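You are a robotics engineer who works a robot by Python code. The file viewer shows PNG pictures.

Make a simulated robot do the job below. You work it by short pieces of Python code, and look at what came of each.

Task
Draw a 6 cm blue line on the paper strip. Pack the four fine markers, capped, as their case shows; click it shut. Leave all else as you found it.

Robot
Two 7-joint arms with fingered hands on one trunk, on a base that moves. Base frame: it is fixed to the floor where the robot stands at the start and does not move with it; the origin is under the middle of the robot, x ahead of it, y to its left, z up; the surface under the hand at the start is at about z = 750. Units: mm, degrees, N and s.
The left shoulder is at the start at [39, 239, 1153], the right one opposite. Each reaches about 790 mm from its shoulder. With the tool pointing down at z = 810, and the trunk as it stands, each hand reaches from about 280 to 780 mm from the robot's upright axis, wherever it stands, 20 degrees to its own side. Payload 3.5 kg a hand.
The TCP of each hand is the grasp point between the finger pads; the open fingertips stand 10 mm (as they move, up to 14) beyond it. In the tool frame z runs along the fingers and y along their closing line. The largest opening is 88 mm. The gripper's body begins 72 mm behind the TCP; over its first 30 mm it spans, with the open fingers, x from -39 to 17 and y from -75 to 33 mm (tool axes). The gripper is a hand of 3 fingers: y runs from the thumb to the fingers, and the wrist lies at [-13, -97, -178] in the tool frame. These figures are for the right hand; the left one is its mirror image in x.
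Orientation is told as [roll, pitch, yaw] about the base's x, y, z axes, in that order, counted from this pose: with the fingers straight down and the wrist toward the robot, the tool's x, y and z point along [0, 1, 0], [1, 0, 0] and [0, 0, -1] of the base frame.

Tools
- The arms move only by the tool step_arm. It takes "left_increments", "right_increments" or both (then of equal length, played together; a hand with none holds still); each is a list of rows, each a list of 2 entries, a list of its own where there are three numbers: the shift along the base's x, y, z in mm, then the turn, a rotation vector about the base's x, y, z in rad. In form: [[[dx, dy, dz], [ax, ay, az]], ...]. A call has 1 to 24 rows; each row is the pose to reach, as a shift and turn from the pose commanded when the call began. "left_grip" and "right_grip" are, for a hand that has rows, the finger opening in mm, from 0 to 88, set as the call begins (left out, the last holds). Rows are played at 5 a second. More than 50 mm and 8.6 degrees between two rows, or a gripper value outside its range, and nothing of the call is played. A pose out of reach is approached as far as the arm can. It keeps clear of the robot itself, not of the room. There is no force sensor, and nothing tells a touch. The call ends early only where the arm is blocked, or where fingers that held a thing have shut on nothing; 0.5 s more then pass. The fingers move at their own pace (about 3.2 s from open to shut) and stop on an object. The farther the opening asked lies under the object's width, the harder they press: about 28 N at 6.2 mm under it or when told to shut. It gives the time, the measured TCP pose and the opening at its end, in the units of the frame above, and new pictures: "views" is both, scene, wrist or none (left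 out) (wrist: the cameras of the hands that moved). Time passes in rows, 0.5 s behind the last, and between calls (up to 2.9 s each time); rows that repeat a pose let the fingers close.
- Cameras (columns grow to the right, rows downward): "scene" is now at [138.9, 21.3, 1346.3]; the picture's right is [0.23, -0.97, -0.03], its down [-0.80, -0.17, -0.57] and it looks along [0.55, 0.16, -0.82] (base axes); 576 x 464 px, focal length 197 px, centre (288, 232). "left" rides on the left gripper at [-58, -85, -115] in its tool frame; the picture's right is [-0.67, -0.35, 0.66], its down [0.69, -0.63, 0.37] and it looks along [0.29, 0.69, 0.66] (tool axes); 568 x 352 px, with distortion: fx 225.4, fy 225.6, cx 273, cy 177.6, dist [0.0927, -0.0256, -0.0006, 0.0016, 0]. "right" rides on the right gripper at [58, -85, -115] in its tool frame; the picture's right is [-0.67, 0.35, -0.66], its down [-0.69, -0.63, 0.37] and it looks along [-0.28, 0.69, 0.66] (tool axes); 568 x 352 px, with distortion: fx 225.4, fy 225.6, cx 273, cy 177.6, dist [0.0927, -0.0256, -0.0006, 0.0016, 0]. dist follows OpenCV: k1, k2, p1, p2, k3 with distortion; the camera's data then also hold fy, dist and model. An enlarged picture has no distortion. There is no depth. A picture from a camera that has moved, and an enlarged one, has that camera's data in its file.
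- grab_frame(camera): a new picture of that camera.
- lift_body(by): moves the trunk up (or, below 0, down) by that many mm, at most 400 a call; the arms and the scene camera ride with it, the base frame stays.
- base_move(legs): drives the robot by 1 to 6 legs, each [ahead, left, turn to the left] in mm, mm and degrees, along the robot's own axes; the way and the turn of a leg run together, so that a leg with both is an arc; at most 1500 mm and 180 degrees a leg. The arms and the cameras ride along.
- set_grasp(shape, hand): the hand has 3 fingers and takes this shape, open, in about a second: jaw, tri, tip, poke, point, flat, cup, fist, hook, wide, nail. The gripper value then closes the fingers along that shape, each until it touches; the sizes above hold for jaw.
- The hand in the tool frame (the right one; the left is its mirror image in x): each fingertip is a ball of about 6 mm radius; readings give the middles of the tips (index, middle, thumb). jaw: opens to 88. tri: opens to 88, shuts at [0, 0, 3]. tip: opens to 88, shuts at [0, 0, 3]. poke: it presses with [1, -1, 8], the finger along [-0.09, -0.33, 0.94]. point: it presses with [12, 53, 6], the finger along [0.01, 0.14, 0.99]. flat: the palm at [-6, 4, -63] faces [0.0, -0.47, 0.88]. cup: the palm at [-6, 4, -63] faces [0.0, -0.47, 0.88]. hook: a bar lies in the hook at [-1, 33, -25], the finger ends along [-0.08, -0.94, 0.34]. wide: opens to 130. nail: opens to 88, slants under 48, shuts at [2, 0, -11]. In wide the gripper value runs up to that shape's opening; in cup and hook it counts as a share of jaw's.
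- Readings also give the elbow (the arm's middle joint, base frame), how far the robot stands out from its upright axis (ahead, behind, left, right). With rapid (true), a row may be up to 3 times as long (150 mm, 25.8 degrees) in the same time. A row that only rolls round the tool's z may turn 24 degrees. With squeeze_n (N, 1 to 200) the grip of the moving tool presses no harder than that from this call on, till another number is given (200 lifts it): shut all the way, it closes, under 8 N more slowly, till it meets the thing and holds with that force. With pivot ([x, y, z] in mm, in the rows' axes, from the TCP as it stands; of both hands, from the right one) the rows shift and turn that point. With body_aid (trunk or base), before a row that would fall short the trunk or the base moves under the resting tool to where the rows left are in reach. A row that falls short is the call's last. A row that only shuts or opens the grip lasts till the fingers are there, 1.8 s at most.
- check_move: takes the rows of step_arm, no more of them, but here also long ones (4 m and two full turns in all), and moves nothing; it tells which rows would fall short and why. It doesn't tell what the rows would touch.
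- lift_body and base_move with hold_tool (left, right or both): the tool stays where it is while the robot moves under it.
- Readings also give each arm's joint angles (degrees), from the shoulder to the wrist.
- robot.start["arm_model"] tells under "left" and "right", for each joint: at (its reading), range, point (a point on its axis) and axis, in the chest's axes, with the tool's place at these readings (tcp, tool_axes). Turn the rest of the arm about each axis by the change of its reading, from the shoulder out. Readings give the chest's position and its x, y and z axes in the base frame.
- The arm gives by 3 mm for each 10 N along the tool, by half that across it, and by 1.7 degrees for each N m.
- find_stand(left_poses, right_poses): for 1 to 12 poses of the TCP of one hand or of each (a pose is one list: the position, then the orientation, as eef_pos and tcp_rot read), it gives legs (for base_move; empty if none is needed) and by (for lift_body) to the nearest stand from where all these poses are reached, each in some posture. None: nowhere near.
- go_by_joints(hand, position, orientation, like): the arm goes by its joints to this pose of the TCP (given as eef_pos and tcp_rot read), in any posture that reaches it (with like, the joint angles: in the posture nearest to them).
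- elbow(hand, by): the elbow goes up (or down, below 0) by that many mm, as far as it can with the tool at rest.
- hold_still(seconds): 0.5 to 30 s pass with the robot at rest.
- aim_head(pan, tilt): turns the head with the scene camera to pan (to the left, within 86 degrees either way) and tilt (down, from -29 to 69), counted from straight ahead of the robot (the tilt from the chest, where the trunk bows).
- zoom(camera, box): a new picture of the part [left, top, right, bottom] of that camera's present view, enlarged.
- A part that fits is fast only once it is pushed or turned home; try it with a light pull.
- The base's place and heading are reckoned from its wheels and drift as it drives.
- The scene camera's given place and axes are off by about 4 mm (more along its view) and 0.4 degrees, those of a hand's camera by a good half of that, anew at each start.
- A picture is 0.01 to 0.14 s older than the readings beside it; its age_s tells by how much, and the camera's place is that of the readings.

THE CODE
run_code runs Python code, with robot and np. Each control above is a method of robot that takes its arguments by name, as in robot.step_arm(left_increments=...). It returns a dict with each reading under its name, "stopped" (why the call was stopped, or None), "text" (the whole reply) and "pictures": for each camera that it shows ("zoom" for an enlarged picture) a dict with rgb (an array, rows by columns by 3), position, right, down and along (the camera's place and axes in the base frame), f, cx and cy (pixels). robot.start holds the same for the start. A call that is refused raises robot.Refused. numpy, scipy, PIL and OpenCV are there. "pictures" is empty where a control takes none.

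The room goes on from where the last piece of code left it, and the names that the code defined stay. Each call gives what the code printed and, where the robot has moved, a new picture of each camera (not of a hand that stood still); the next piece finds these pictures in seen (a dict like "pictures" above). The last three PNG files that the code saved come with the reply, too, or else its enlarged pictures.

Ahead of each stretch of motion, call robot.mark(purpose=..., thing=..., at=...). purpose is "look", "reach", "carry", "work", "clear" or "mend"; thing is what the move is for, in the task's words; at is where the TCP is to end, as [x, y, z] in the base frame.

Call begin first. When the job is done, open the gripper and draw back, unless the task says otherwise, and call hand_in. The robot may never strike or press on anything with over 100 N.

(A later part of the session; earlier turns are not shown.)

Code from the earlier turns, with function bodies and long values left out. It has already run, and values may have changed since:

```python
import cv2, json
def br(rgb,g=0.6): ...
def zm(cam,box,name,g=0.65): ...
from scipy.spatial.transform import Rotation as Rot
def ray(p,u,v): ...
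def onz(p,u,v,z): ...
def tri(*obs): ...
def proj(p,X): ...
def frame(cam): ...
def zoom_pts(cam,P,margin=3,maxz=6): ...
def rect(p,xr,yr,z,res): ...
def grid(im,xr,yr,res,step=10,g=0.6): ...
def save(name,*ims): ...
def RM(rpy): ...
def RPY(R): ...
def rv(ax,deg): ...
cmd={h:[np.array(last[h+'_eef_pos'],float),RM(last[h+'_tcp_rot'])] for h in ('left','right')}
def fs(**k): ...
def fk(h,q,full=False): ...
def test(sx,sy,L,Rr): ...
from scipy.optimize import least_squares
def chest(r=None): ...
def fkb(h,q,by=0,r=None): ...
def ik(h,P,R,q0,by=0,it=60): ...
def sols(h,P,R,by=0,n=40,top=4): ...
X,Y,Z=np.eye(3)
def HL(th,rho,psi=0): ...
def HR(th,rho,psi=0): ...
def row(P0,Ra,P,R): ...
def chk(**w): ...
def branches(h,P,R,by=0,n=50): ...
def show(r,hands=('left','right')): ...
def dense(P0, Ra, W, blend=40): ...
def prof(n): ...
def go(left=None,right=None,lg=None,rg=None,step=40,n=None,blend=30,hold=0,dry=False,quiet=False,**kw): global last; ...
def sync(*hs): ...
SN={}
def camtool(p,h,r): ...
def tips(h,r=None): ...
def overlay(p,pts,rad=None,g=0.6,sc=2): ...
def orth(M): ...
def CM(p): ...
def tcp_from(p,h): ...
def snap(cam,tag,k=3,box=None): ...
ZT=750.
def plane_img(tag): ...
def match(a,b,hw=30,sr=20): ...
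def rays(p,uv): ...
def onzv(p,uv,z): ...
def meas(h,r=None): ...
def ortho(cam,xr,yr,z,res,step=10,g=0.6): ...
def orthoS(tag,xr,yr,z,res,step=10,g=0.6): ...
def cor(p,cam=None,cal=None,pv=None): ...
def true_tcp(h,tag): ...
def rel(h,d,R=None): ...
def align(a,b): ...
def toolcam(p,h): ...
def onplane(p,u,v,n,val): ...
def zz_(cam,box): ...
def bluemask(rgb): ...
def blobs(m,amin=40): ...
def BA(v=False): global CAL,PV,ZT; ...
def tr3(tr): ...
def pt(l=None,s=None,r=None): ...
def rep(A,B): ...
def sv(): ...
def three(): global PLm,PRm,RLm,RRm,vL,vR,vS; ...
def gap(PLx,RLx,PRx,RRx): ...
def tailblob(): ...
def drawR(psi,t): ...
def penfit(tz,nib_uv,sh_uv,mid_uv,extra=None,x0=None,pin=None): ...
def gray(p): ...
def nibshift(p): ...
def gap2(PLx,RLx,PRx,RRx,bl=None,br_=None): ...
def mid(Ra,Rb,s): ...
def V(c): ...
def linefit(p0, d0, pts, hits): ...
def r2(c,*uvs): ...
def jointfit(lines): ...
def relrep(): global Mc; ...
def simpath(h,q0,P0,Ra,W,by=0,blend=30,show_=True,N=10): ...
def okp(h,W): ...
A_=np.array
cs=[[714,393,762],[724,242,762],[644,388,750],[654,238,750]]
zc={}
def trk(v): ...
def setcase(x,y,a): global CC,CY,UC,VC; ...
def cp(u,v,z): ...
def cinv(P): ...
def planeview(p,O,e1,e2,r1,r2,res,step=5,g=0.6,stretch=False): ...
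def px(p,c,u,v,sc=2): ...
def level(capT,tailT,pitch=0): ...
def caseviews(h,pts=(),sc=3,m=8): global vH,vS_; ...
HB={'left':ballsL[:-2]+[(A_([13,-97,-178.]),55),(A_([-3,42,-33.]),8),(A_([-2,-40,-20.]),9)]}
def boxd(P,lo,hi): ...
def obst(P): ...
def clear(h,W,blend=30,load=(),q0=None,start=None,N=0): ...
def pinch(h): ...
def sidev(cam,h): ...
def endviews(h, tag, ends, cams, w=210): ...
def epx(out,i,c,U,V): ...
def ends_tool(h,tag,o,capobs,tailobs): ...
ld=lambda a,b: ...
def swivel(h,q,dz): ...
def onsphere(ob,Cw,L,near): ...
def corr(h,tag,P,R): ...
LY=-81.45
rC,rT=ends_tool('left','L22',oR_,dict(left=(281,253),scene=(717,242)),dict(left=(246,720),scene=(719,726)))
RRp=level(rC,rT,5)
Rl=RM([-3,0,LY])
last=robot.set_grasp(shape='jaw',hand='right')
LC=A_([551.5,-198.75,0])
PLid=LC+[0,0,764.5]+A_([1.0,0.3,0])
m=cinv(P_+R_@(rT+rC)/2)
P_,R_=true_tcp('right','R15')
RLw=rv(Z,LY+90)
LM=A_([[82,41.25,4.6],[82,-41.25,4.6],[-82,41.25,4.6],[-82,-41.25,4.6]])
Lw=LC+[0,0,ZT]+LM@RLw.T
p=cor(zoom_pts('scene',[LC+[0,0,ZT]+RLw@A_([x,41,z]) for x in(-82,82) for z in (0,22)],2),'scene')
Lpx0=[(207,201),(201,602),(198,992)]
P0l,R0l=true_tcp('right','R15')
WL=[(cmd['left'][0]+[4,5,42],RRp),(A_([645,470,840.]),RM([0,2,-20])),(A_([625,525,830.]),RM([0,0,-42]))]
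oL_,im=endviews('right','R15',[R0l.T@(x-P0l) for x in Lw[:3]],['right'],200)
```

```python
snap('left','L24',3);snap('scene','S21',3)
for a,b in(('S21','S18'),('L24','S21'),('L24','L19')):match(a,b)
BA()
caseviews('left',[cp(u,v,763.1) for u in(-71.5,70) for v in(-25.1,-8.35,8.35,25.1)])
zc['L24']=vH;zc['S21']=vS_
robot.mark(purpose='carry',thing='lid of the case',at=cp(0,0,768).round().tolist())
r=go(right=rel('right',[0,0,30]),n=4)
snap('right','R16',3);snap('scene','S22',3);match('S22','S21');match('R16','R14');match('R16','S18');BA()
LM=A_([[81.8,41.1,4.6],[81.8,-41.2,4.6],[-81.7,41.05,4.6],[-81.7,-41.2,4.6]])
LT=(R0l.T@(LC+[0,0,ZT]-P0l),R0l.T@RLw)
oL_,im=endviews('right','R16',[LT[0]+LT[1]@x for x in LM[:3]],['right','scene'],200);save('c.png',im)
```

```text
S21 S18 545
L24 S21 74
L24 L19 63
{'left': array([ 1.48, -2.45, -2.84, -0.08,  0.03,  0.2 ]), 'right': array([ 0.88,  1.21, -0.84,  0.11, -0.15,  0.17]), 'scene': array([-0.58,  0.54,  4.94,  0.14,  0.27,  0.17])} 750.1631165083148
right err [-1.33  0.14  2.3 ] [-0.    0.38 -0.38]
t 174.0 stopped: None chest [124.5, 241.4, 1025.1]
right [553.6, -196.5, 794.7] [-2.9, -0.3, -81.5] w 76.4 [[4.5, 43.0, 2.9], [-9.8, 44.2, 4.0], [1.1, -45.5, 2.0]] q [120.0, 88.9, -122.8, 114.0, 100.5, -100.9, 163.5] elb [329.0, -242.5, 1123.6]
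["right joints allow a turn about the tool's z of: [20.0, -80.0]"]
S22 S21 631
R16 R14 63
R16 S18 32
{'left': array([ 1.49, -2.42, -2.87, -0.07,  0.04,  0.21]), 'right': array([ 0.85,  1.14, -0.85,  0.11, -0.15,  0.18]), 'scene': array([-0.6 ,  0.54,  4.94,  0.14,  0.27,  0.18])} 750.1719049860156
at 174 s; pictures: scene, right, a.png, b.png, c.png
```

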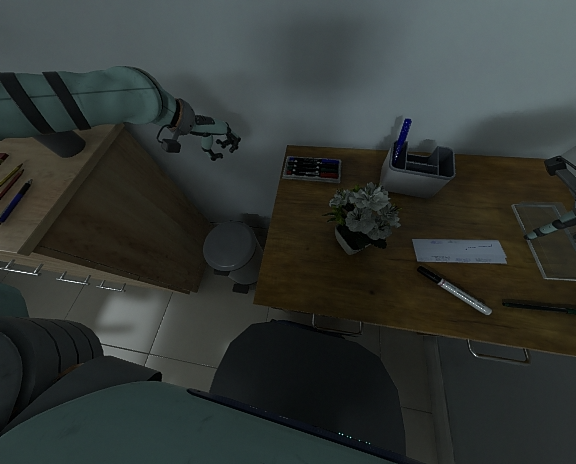

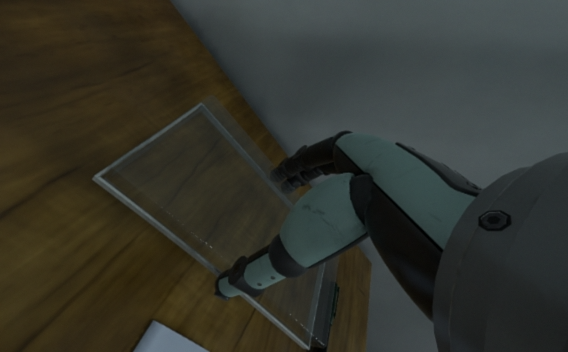

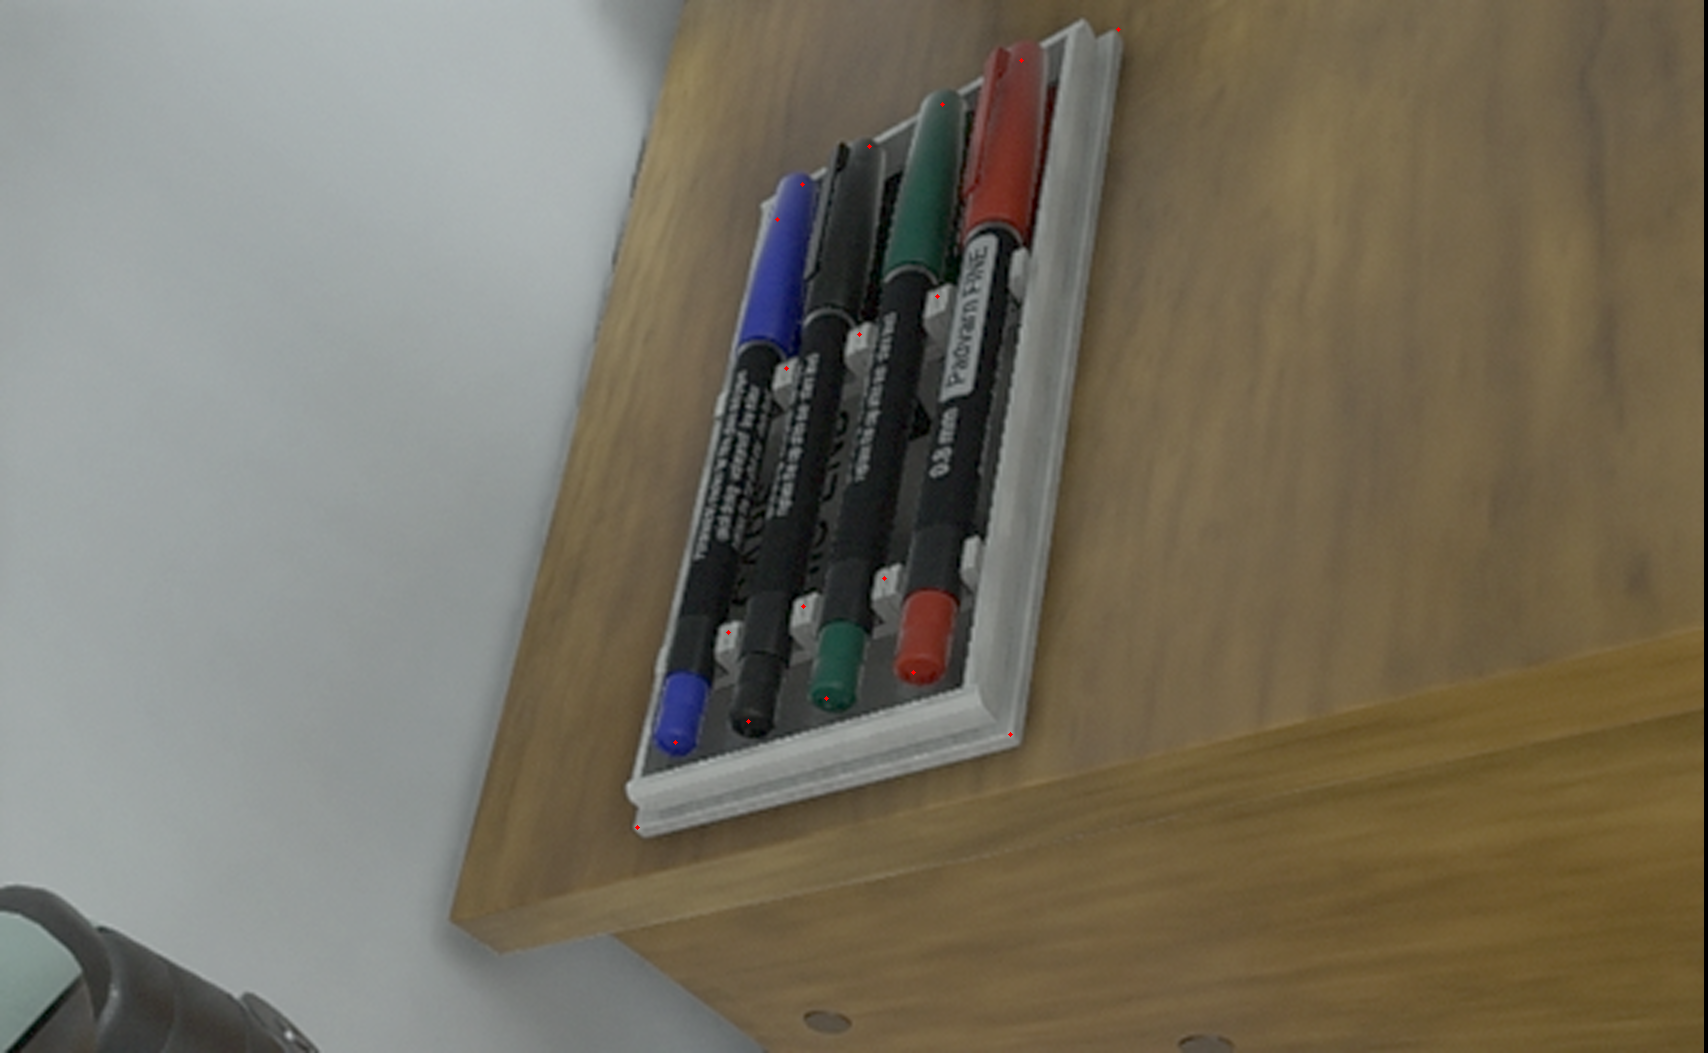

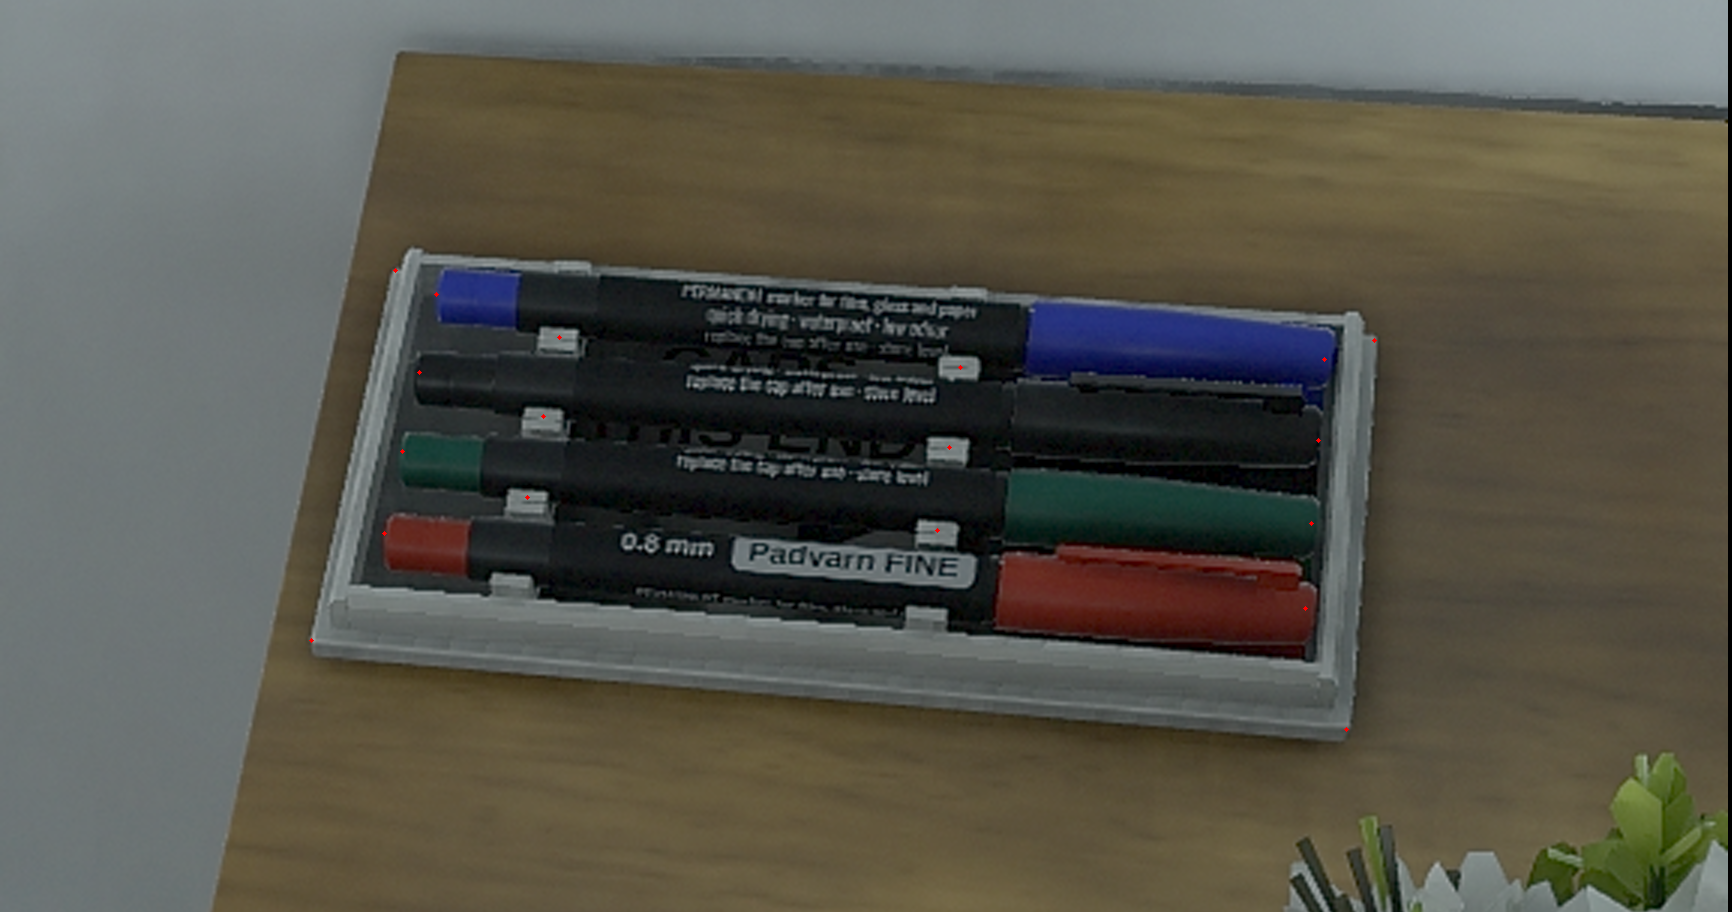

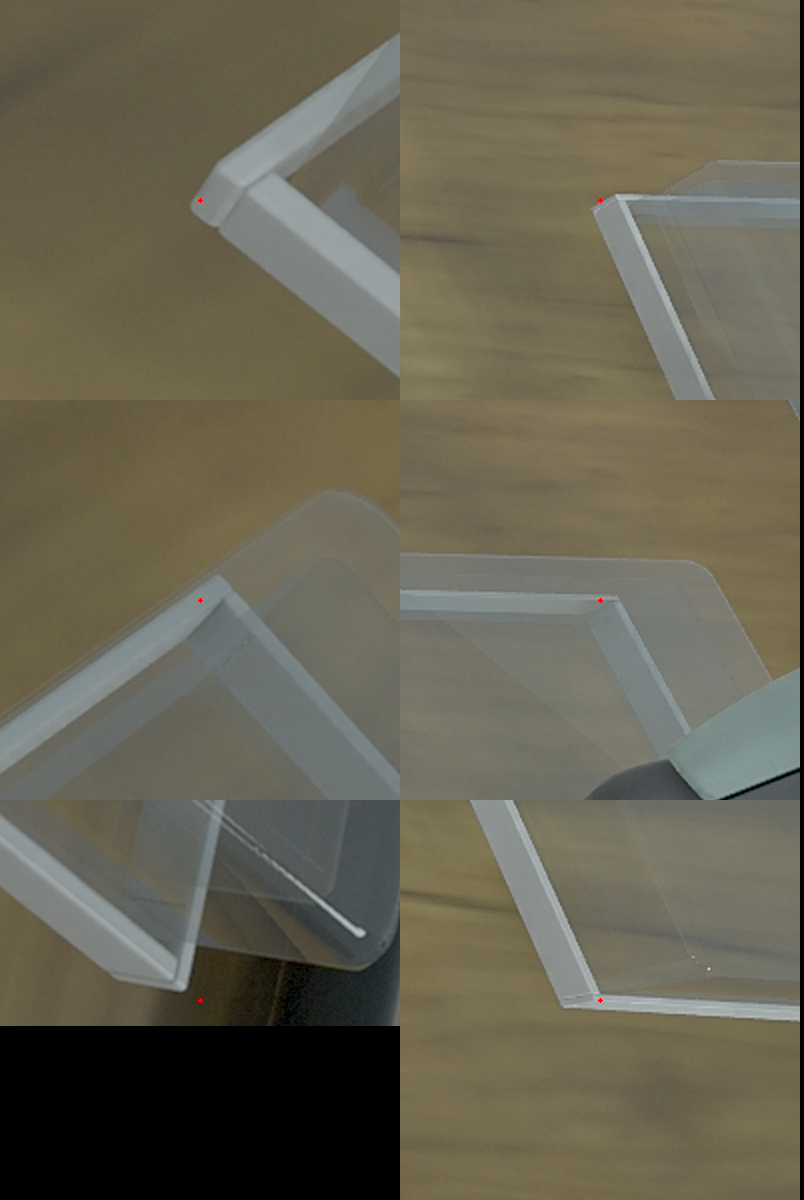

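```python
def lidfit(tag,o,obs,LT0):
    P_,R_=true_tcp('right',tag);rays=[]
    for i,d in obs.items():
        for c,uv in d.items():
            z,c,u,v=epx(o,i,c,*uv);o_,dd=ray(cor(z,c),u,v);rays.append((i,R_.T@(o_-P_),R_.T@dd/np.linalg.norm(dd),0.15 if c=='right' else 0.5))
    def f(x):
        Rm=Rot.from_rotvec(x[3:]/100).as_matrix()@LT0[1]
        return np.concatenate([np.cross(d,LT0[0]+x[:3]+Rm@LM[i]-o_)/s for i,o_,d,s in rays]+[x/20])
    s=least_squares(f,np.zeros(6));x=s.x;L=(LT0[0]+x[:3],Rot.from_rotvec(x[3:]/100).as_matrix()@LT0[1])
    print('shift',x[:3],'turn',np.degrees(x[3:]/100),'res',np.abs(s.fun).max().round(2),'in tool',L[0]);return L
LT=lidfit('R16',oL_,{0:dict(right=(219,163),scene=(616,195)),1:dict(right=(219,576),scene=(615,596)),2:dict(right=(184,989),scene=(598,1001))},LT)
def lidpose(z,LT):
    Rw=rv(Z,90+CY);R=Rw@LT[1].T;return cp(-0.3,0,z)-R@LT[0],R
Pc,Rc=lidpose(753.8,LT);print(Pc,RPY(Rc))
lidld=[(LT[0]+LT[1]@A_([x,y,10.]),12) for x in(-72,0,72) for y in(-31,31)]+[(A_([0,50,0.]),8),(A_([0,45,-25.]),9),(A_([0,-50,0.]),8)]
W7=[(cmd['right'][0]+[0,12,50],Rl),(A_([555,-40,945.]),RM([-3,0,-45])),(A_([610,200,985.]),RM([-3,0,-5])),(Pc+[-10,10,130],Rc),(Pc+[0,0,62],Rc),(Pc+[0,0,24],Rc)]
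o=clear('right',W7,N=4,load=lidld);clear('right',[(Pc-[0,0,5],Rc)],N=1,load=lidld,q0=o[-1][0],start=W7[-1])
DR=dense(*cmd['right'],W7,30)
print([round(gap2(*cmd['left'],DR[0][i],DR[1][i],HB['left'],HB['right']+lidld)) for i in range(0,400,25)])
go(right=W7,step=36,dry=True);
```

```text
shift [ 0.36  0.55 -0.38] turn [0.16 1.01 0.15] res 0.79 in tool [ 0.09 -0.13 13.98]
[685.62 315.57 767.75] [-3.93 -0.29  3.49]
    [ 137.   87. -115.  126.  113. -113.  155.] True [ 328. -226. 1166.]
    [ 138.   66. -100.  120.  115. -104.  136.] True [ 393. -142. 1200.]
    [129.  39. -91.  94. 105. -94. 114.] True [ 462.  -15. 1161.]
    [113.  21. -95.  73.  84. -79. 106.] True [ 486.   54. 1052.]
right len 787 ok True {'plant': (33, 'arm0.4', 99), 'holder': (48, 'load', 43), 'wall': (34, 'load', 95)} min elbow z 1052
    [110.  19. -96.  72.  81. -77. 107.] True [ 486.   58. 1035.]
right len 29 ok True {'plant': (10, 'arm0.4', 98), 'holder': (101, 'load', 99), 'wall': (34, 'load', 0)} min elbow z 1035
[554, 549, 521, 490, 464, 443, 412, 375, 331, 287, 245, 202, 160, 120, 87, 92]
24 rows: every row is in reach
right fingertips at the last pose, as now bent (base frame): [[728.0, 322.0, 791.0], [729.0, 308.0, 791.0], [640.0, 313.0, 792.0]]
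at 174 s; pictures: scene
```

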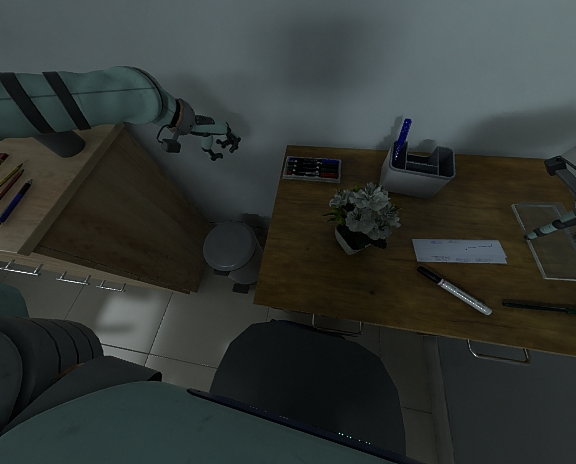

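```python
W7[-1]=(Pc+[0,0,23],Rc)
r=go(right=W7,step=36)
snap('right','R17',3);snap('scene','S23',3);snap('left','L25',3)
for a,b in(('S23','S21'),('R17','S21'),('R17','R7'),('R17','L13'),('R17','L24'),('L25','L24'),('L25','S21')):match(a,b)
BA()
P_,R_=true_tcp('right','R17');print(P_-cmd['right'][0]);Lw=[P_+R_@(LT[0]+LT[1]@x) for x in LM];print(A_([cinv(x) for x in Lw]))
caseviews('right',Lw)
oL_,im=endviews('right','R17',[LT[0]+LT[1]@x for x in LM[:3]],['right','scene','left'],200);save('c.png',im)
```

```text
right err [-1.47 -1.38  2.13] [-0.38  0.34 -0.49]
t 179.8 stopped: None chest [124.8, 242.1, 1024.6]
right [685.2, 314.4, 792.7] [-4.3, 0.1, 3.0] w 76.4 [[4.5, 43.0, 2.9], [-9.8, 44.2, 4.0], [1.1, -45.5, 2.0]] q [114.1, 21.2, -95.4, 74.2, 85.7, -79.7, 106.9] elb [482.9, 51.9, 1059.9]
["right joints allow a turn about the tool's z of: [40.0, -100.0]"]
S23 S21 610
R17 S21 13
R17 R7 6
R17 L13 7
R17 L24 10
L25 L24 65
L25 S21 46
{'left': array([ 1.53, -2.41, -2.82, -0.08,  0.03,  0.21]), 'right': array([ 0.88,  1.14, -0.79,  0.12, -0.16,  0.17]), 'scene': array([-0.61,  0.57,  4.96,  0.14,  0.27,  0.17])} 750.1641240946324
[-0.4  -1.54  2.15]
[[ 80.23 -41.07 783.35]
 [ 79.64  41.23 782.86]
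 [-83.27 -42.18 784.25]
 [-83.86  40.06 783.75]]
at 180 s; pictures: scene, right, a.png, b.png, c.png
```

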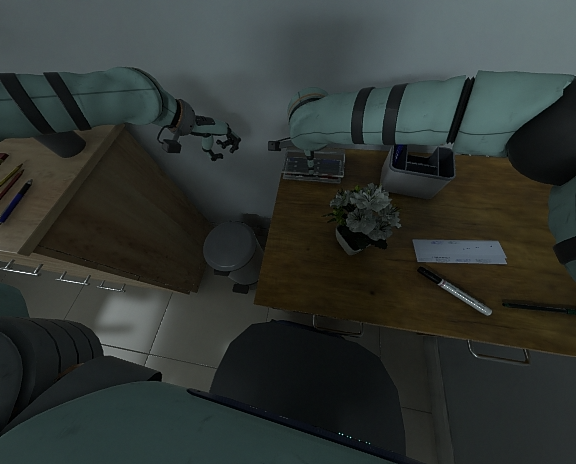

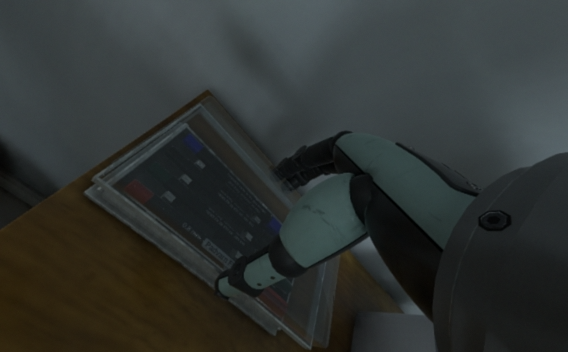

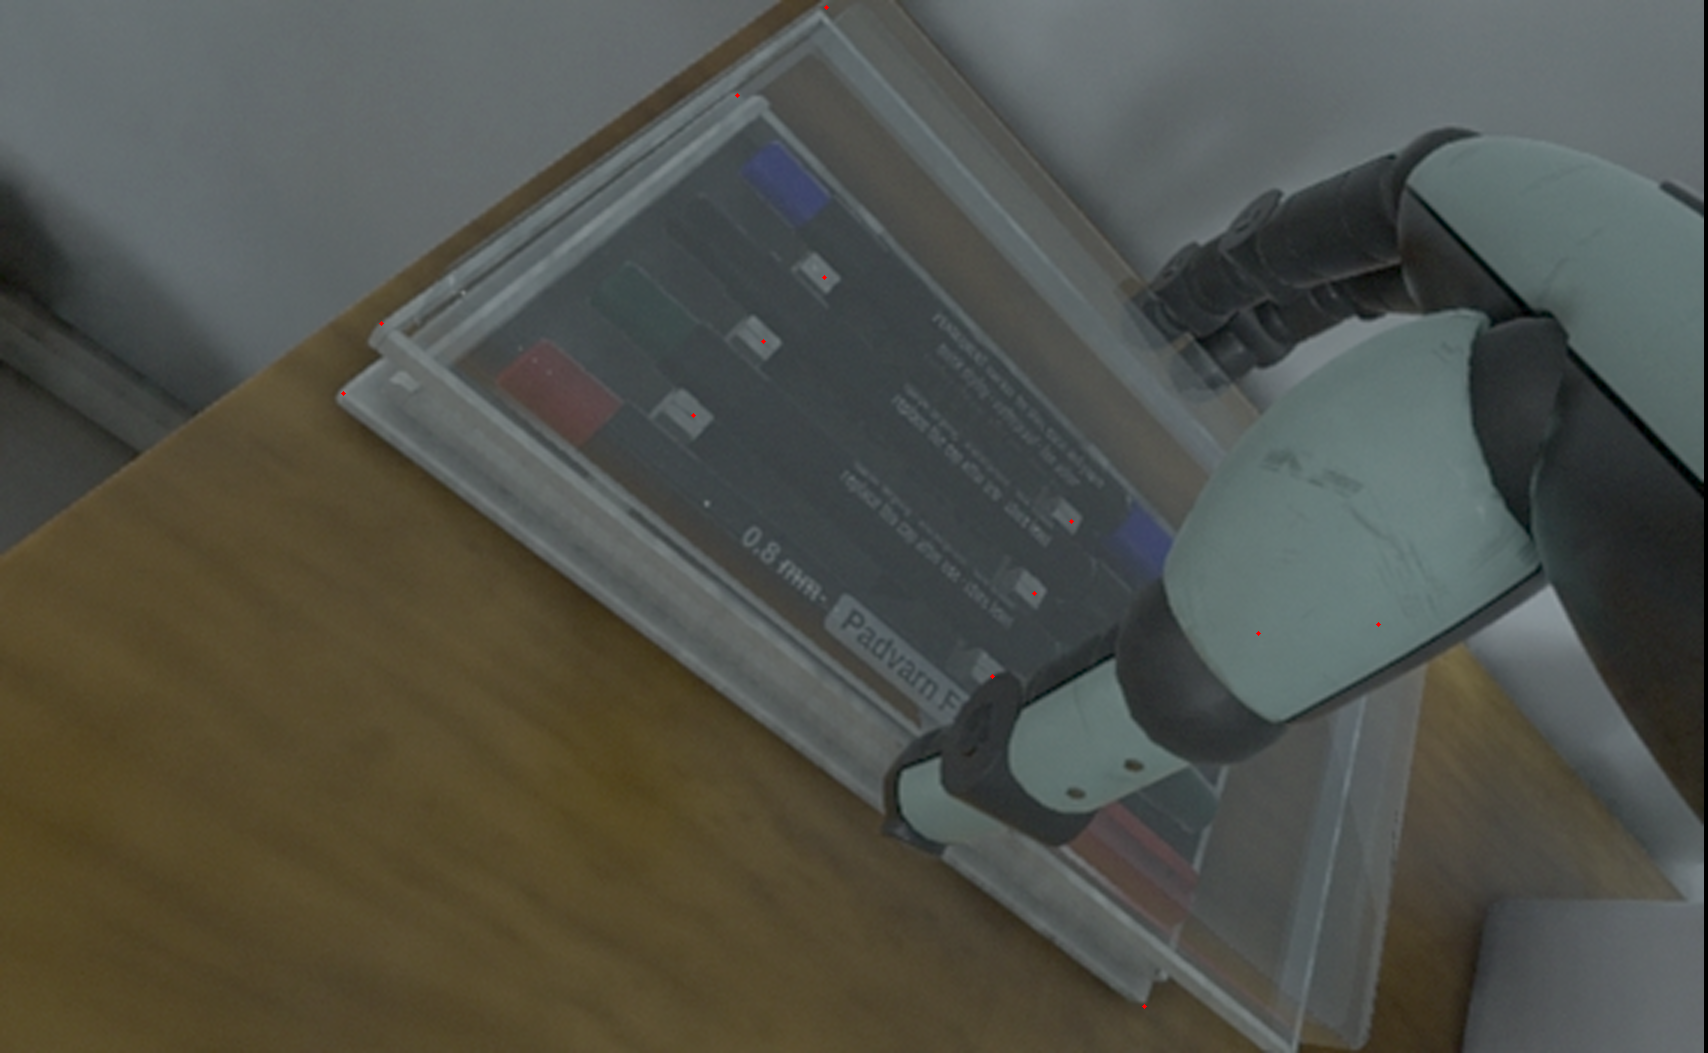

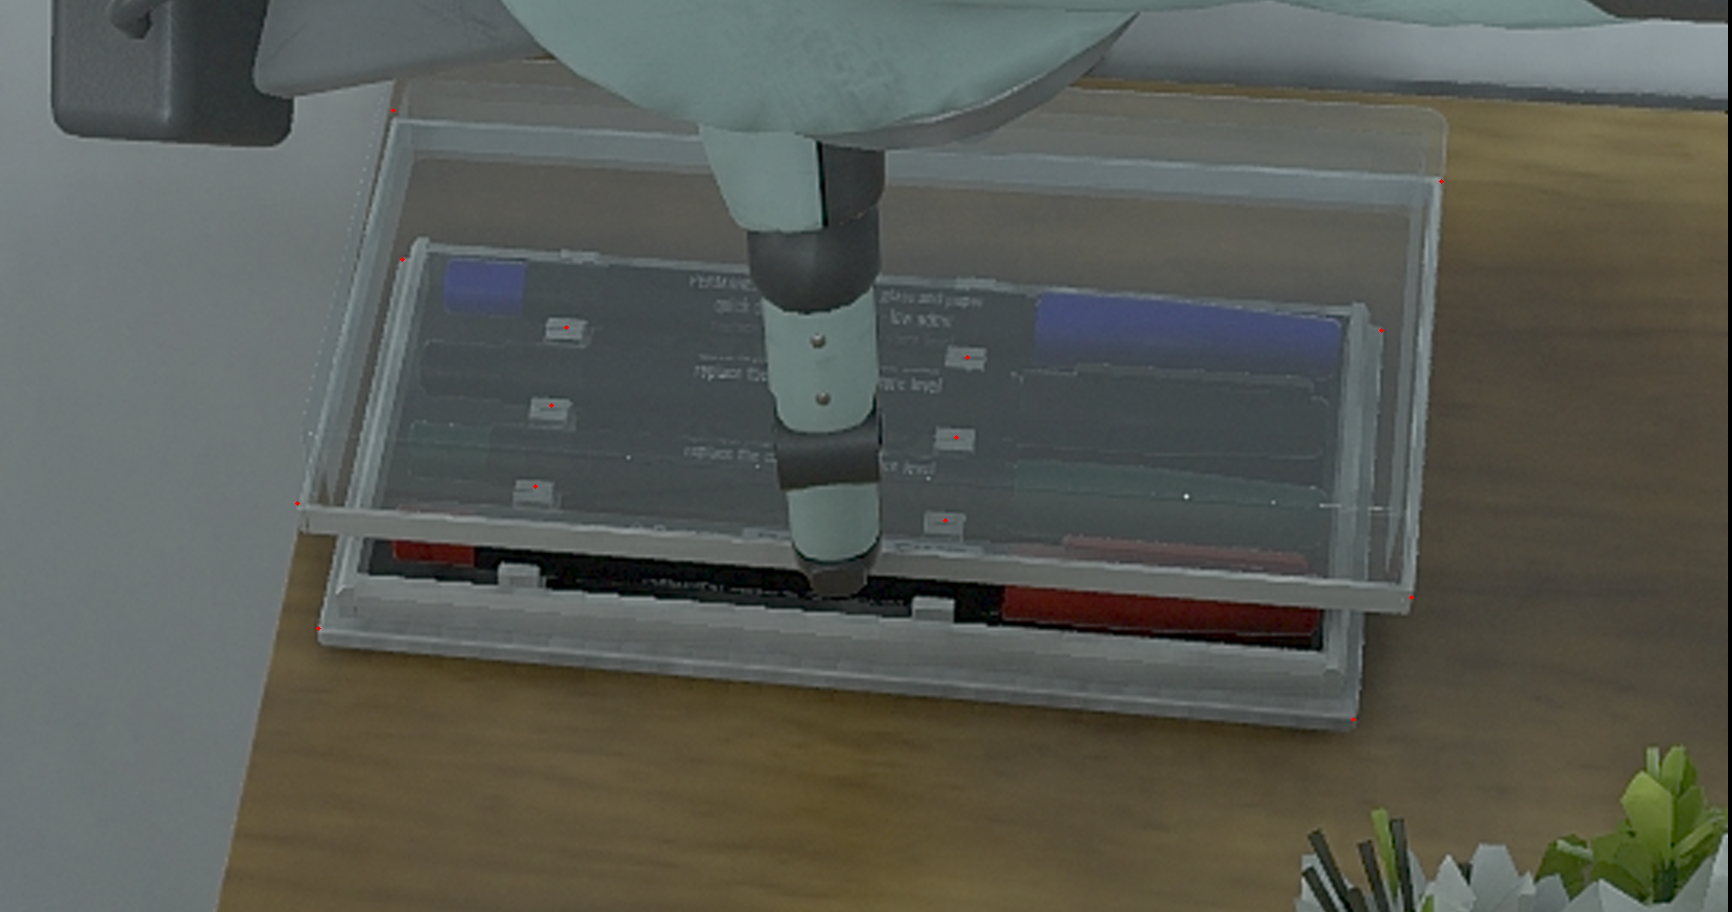

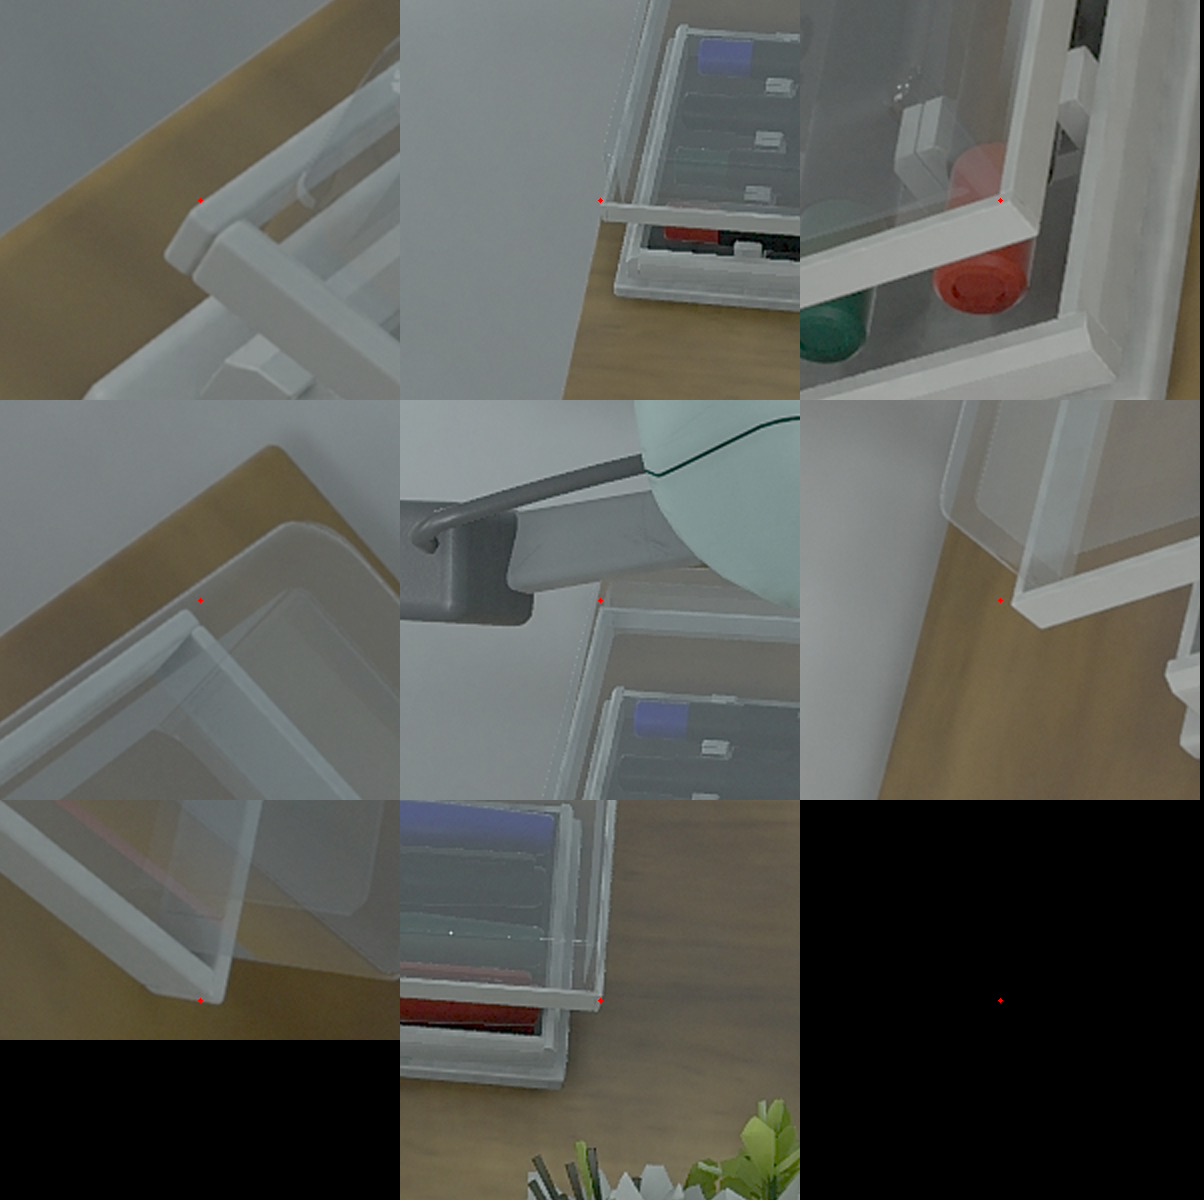

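```python
LT=lidfit('R17',oL_,{0:dict(right=(193,209),scene=(602,206),left=(1007,201)),1:dict(right=(187,610),scene=(601,607),left=(1013,604)),2:dict(right=(220,1002),scene=(603,993))},LT)
P_,R_=true_tcp('right','R17');Lw=[P_+R_@(LT[0]+LT[1]@x) for x in LM];print(A_([cinv(x) for x in Lw]),cinv(P_+R_@LT[0]))
pts=[cp(48.6,-16.7,764.3),cp(48.6,16.7,764.3),cp(-15.3,0,764.3),cp(-79.7,-39.1,753.5)]
oC,im=endviews('right','R17',[R_.T@(x-P_) for x in pts],['right','scene','left'],130);save('a.png',cv2.resize(im,None,fx=1.5,fy=1.5))
save('b.png',overlay(cor(zoom_pts('left',cs+[[700,320,810]],8),'left'),Lw,sc=3))
```

```text
shift [-0.05 -0.08 -0.09] turn [ 0.39 -0.66 -0.17] res 0.97 in tool [ 0.05 -0.21 13.89]
[[ 80.13 -41.33 782.8 ]
 [ 79.74  40.96 781.73]
 [-83.34 -42.03 785.56]
 [-83.74  40.21 784.49]] [ -1.93  -0.67 779.04]
at 180 s; pictures: a.png, b.png
```

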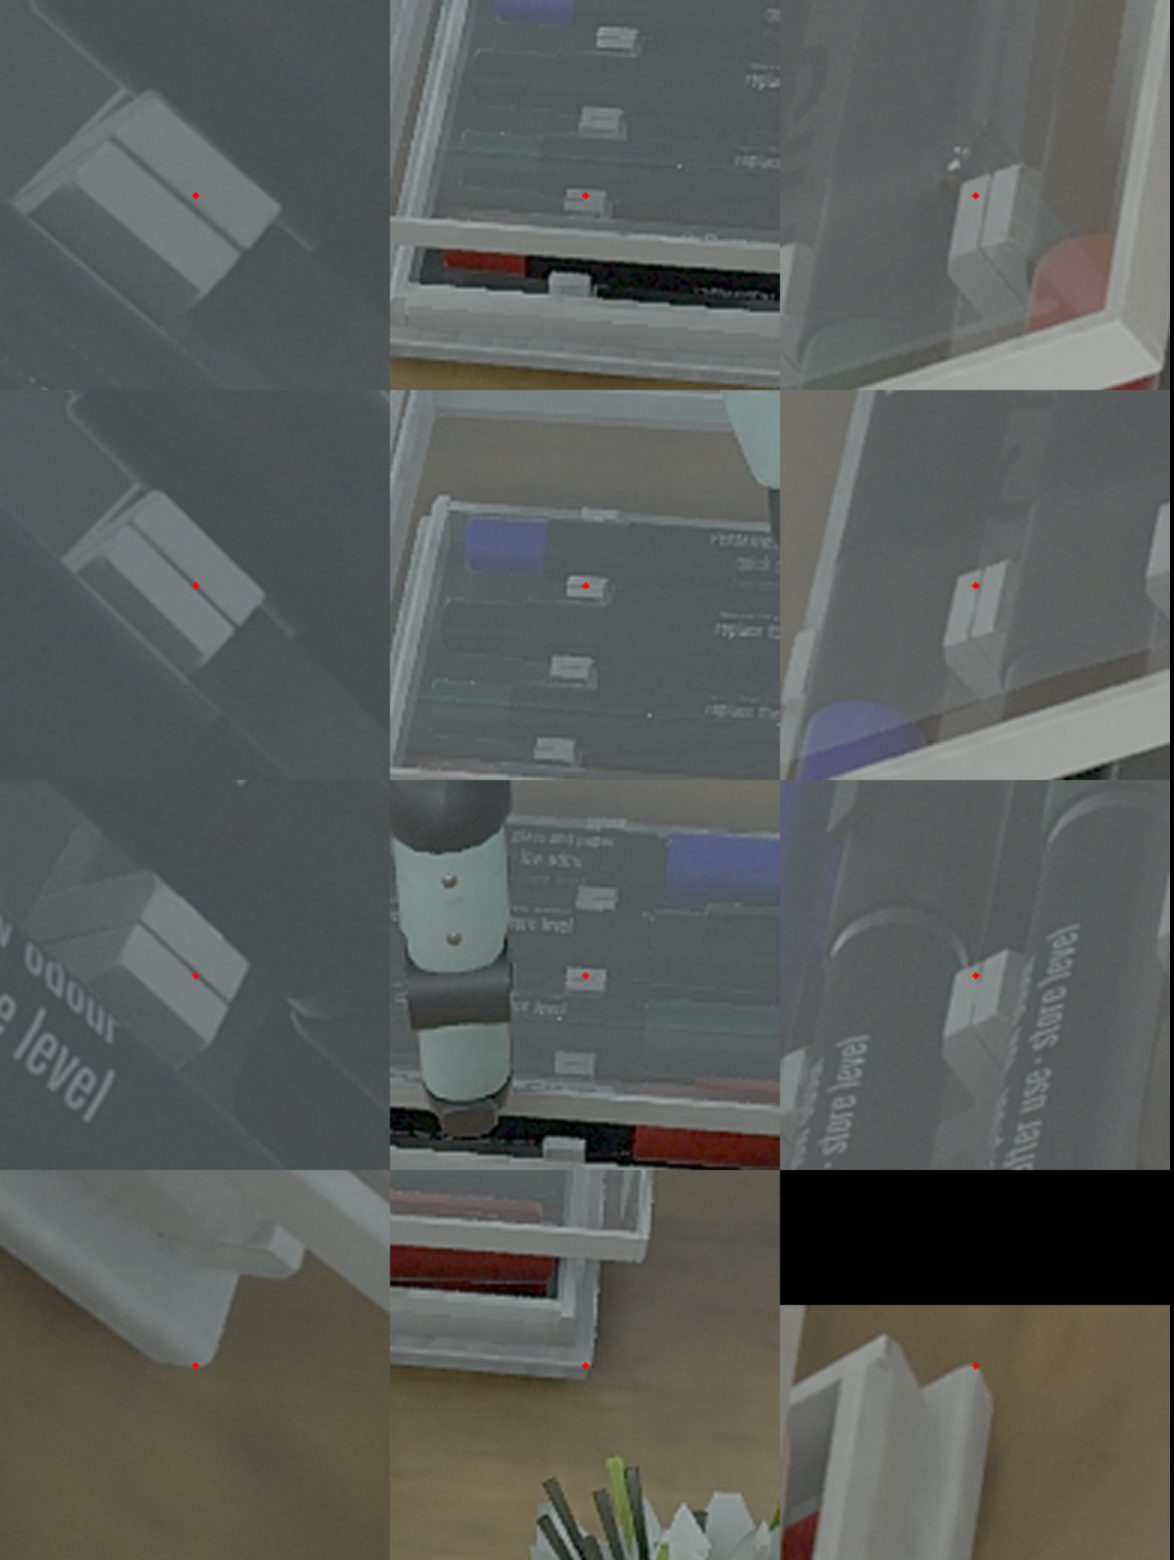

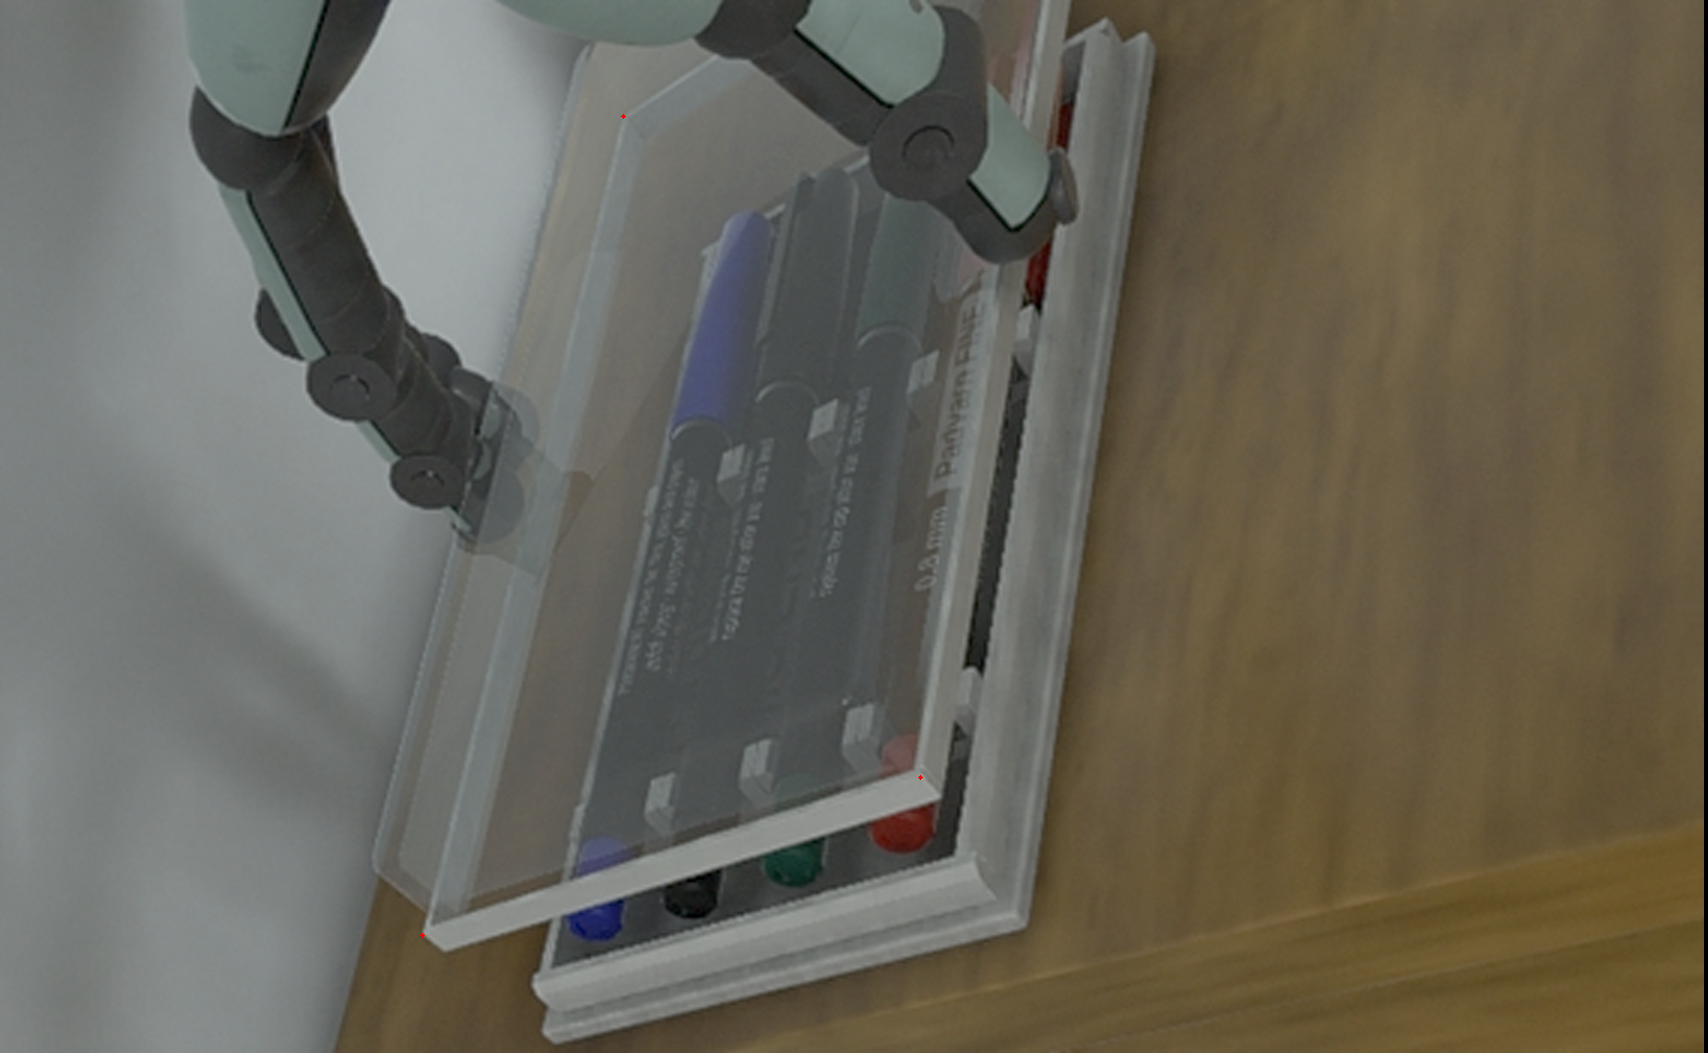

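```python
def lidpose(z,LT,u=0.3,v=-0.35):
    Rw=rv(Z,90+CY);R=Rw@LT[1].T;return cp(u,v,z)-R@LT[0],R
W=corr('right','R17',*lidpose(769,LT))+corr('right','R17',*lidpose(755.5,LT))
r=go(right=W,n=7,blend=2)
k_=[17]
def lidlook():
    global oL_,Lw,tagR
    k_[0]+=1;k=k_[0];tagR='R%d'%k
    snap('right',tagR,3);snap('scene','Sx%d'%k,3);snap('left','Lx%d'%k,3)
    for a,b in(('Sx%d'%k,'S21'),(tagR,'S21'),(tagR,'R17'),(tagR,'R8'),(tagR,'L24'),('Lx%d'%k,'L24'),('Lx%d'%k,'S21')):match(a,b)
    BA()
    P_,R_=true_tcp('right',tagR);print(P_-cmd['right'][0]);Lw=[P_+R_@(LT[0]+LT[1]@x) for x in LM];print(A_([cinv(x) for x in Lw]))
    caseviews('left',Lw)
    oL_,im=endviews('right',tagR,[LT[0]+LT[1]@x for x in LM[:3]],['right','scene','left'],200);save('c.png',im)
lidlook()
```

```text
right err [-0.18 -0.14  7.06] [-0.34 -0.44 -0.11]
t 181.7 stopped: None chest [124.0, 241.5, 1025.2]
right [685.6, 316.5, 773.4] [-3.4, -1.4, 3.5] w 75.5 [[5.1, 43.7, 2.7], [-9.5, 44.0, 3.0], [1.1, -45.5, 2.0]] q [111.8, 20.4, -96.3, 74.3, 80.8, -77.3, 108.7] elb [484.1, 57.1, 1043.9]
["right joints allow a turn about the tool's z of: [50.0, -100.0]"]
Sx18 S21 545
R18 S21 15
R18 R17 10
R18 R8 7
R18 L24 11
Lx18 L24 61
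Lx18 S21 43
{'left': array([ 1.52, -2.4 , -2.8 , -0.08,  0.03,  0.21]), 'right': array([ 0.89,  1.2 , -0.79,  0.12, -0.17,  0.17]), 'scene': array([-0.59,  0.57,  4.9 ,  0.14,  0.26,  0.17])} 750.1888059113354
[-0.95 -0.99  6.24]
[[ 82.51 -42.19 763.65]
 [ 82.86  40.11 764.69]
 [-80.99 -41.45 763.7 ]
 [-80.64  40.79 764.74]]
at 182 s; pictures: scene, right, a.png, b.png, c.png
```

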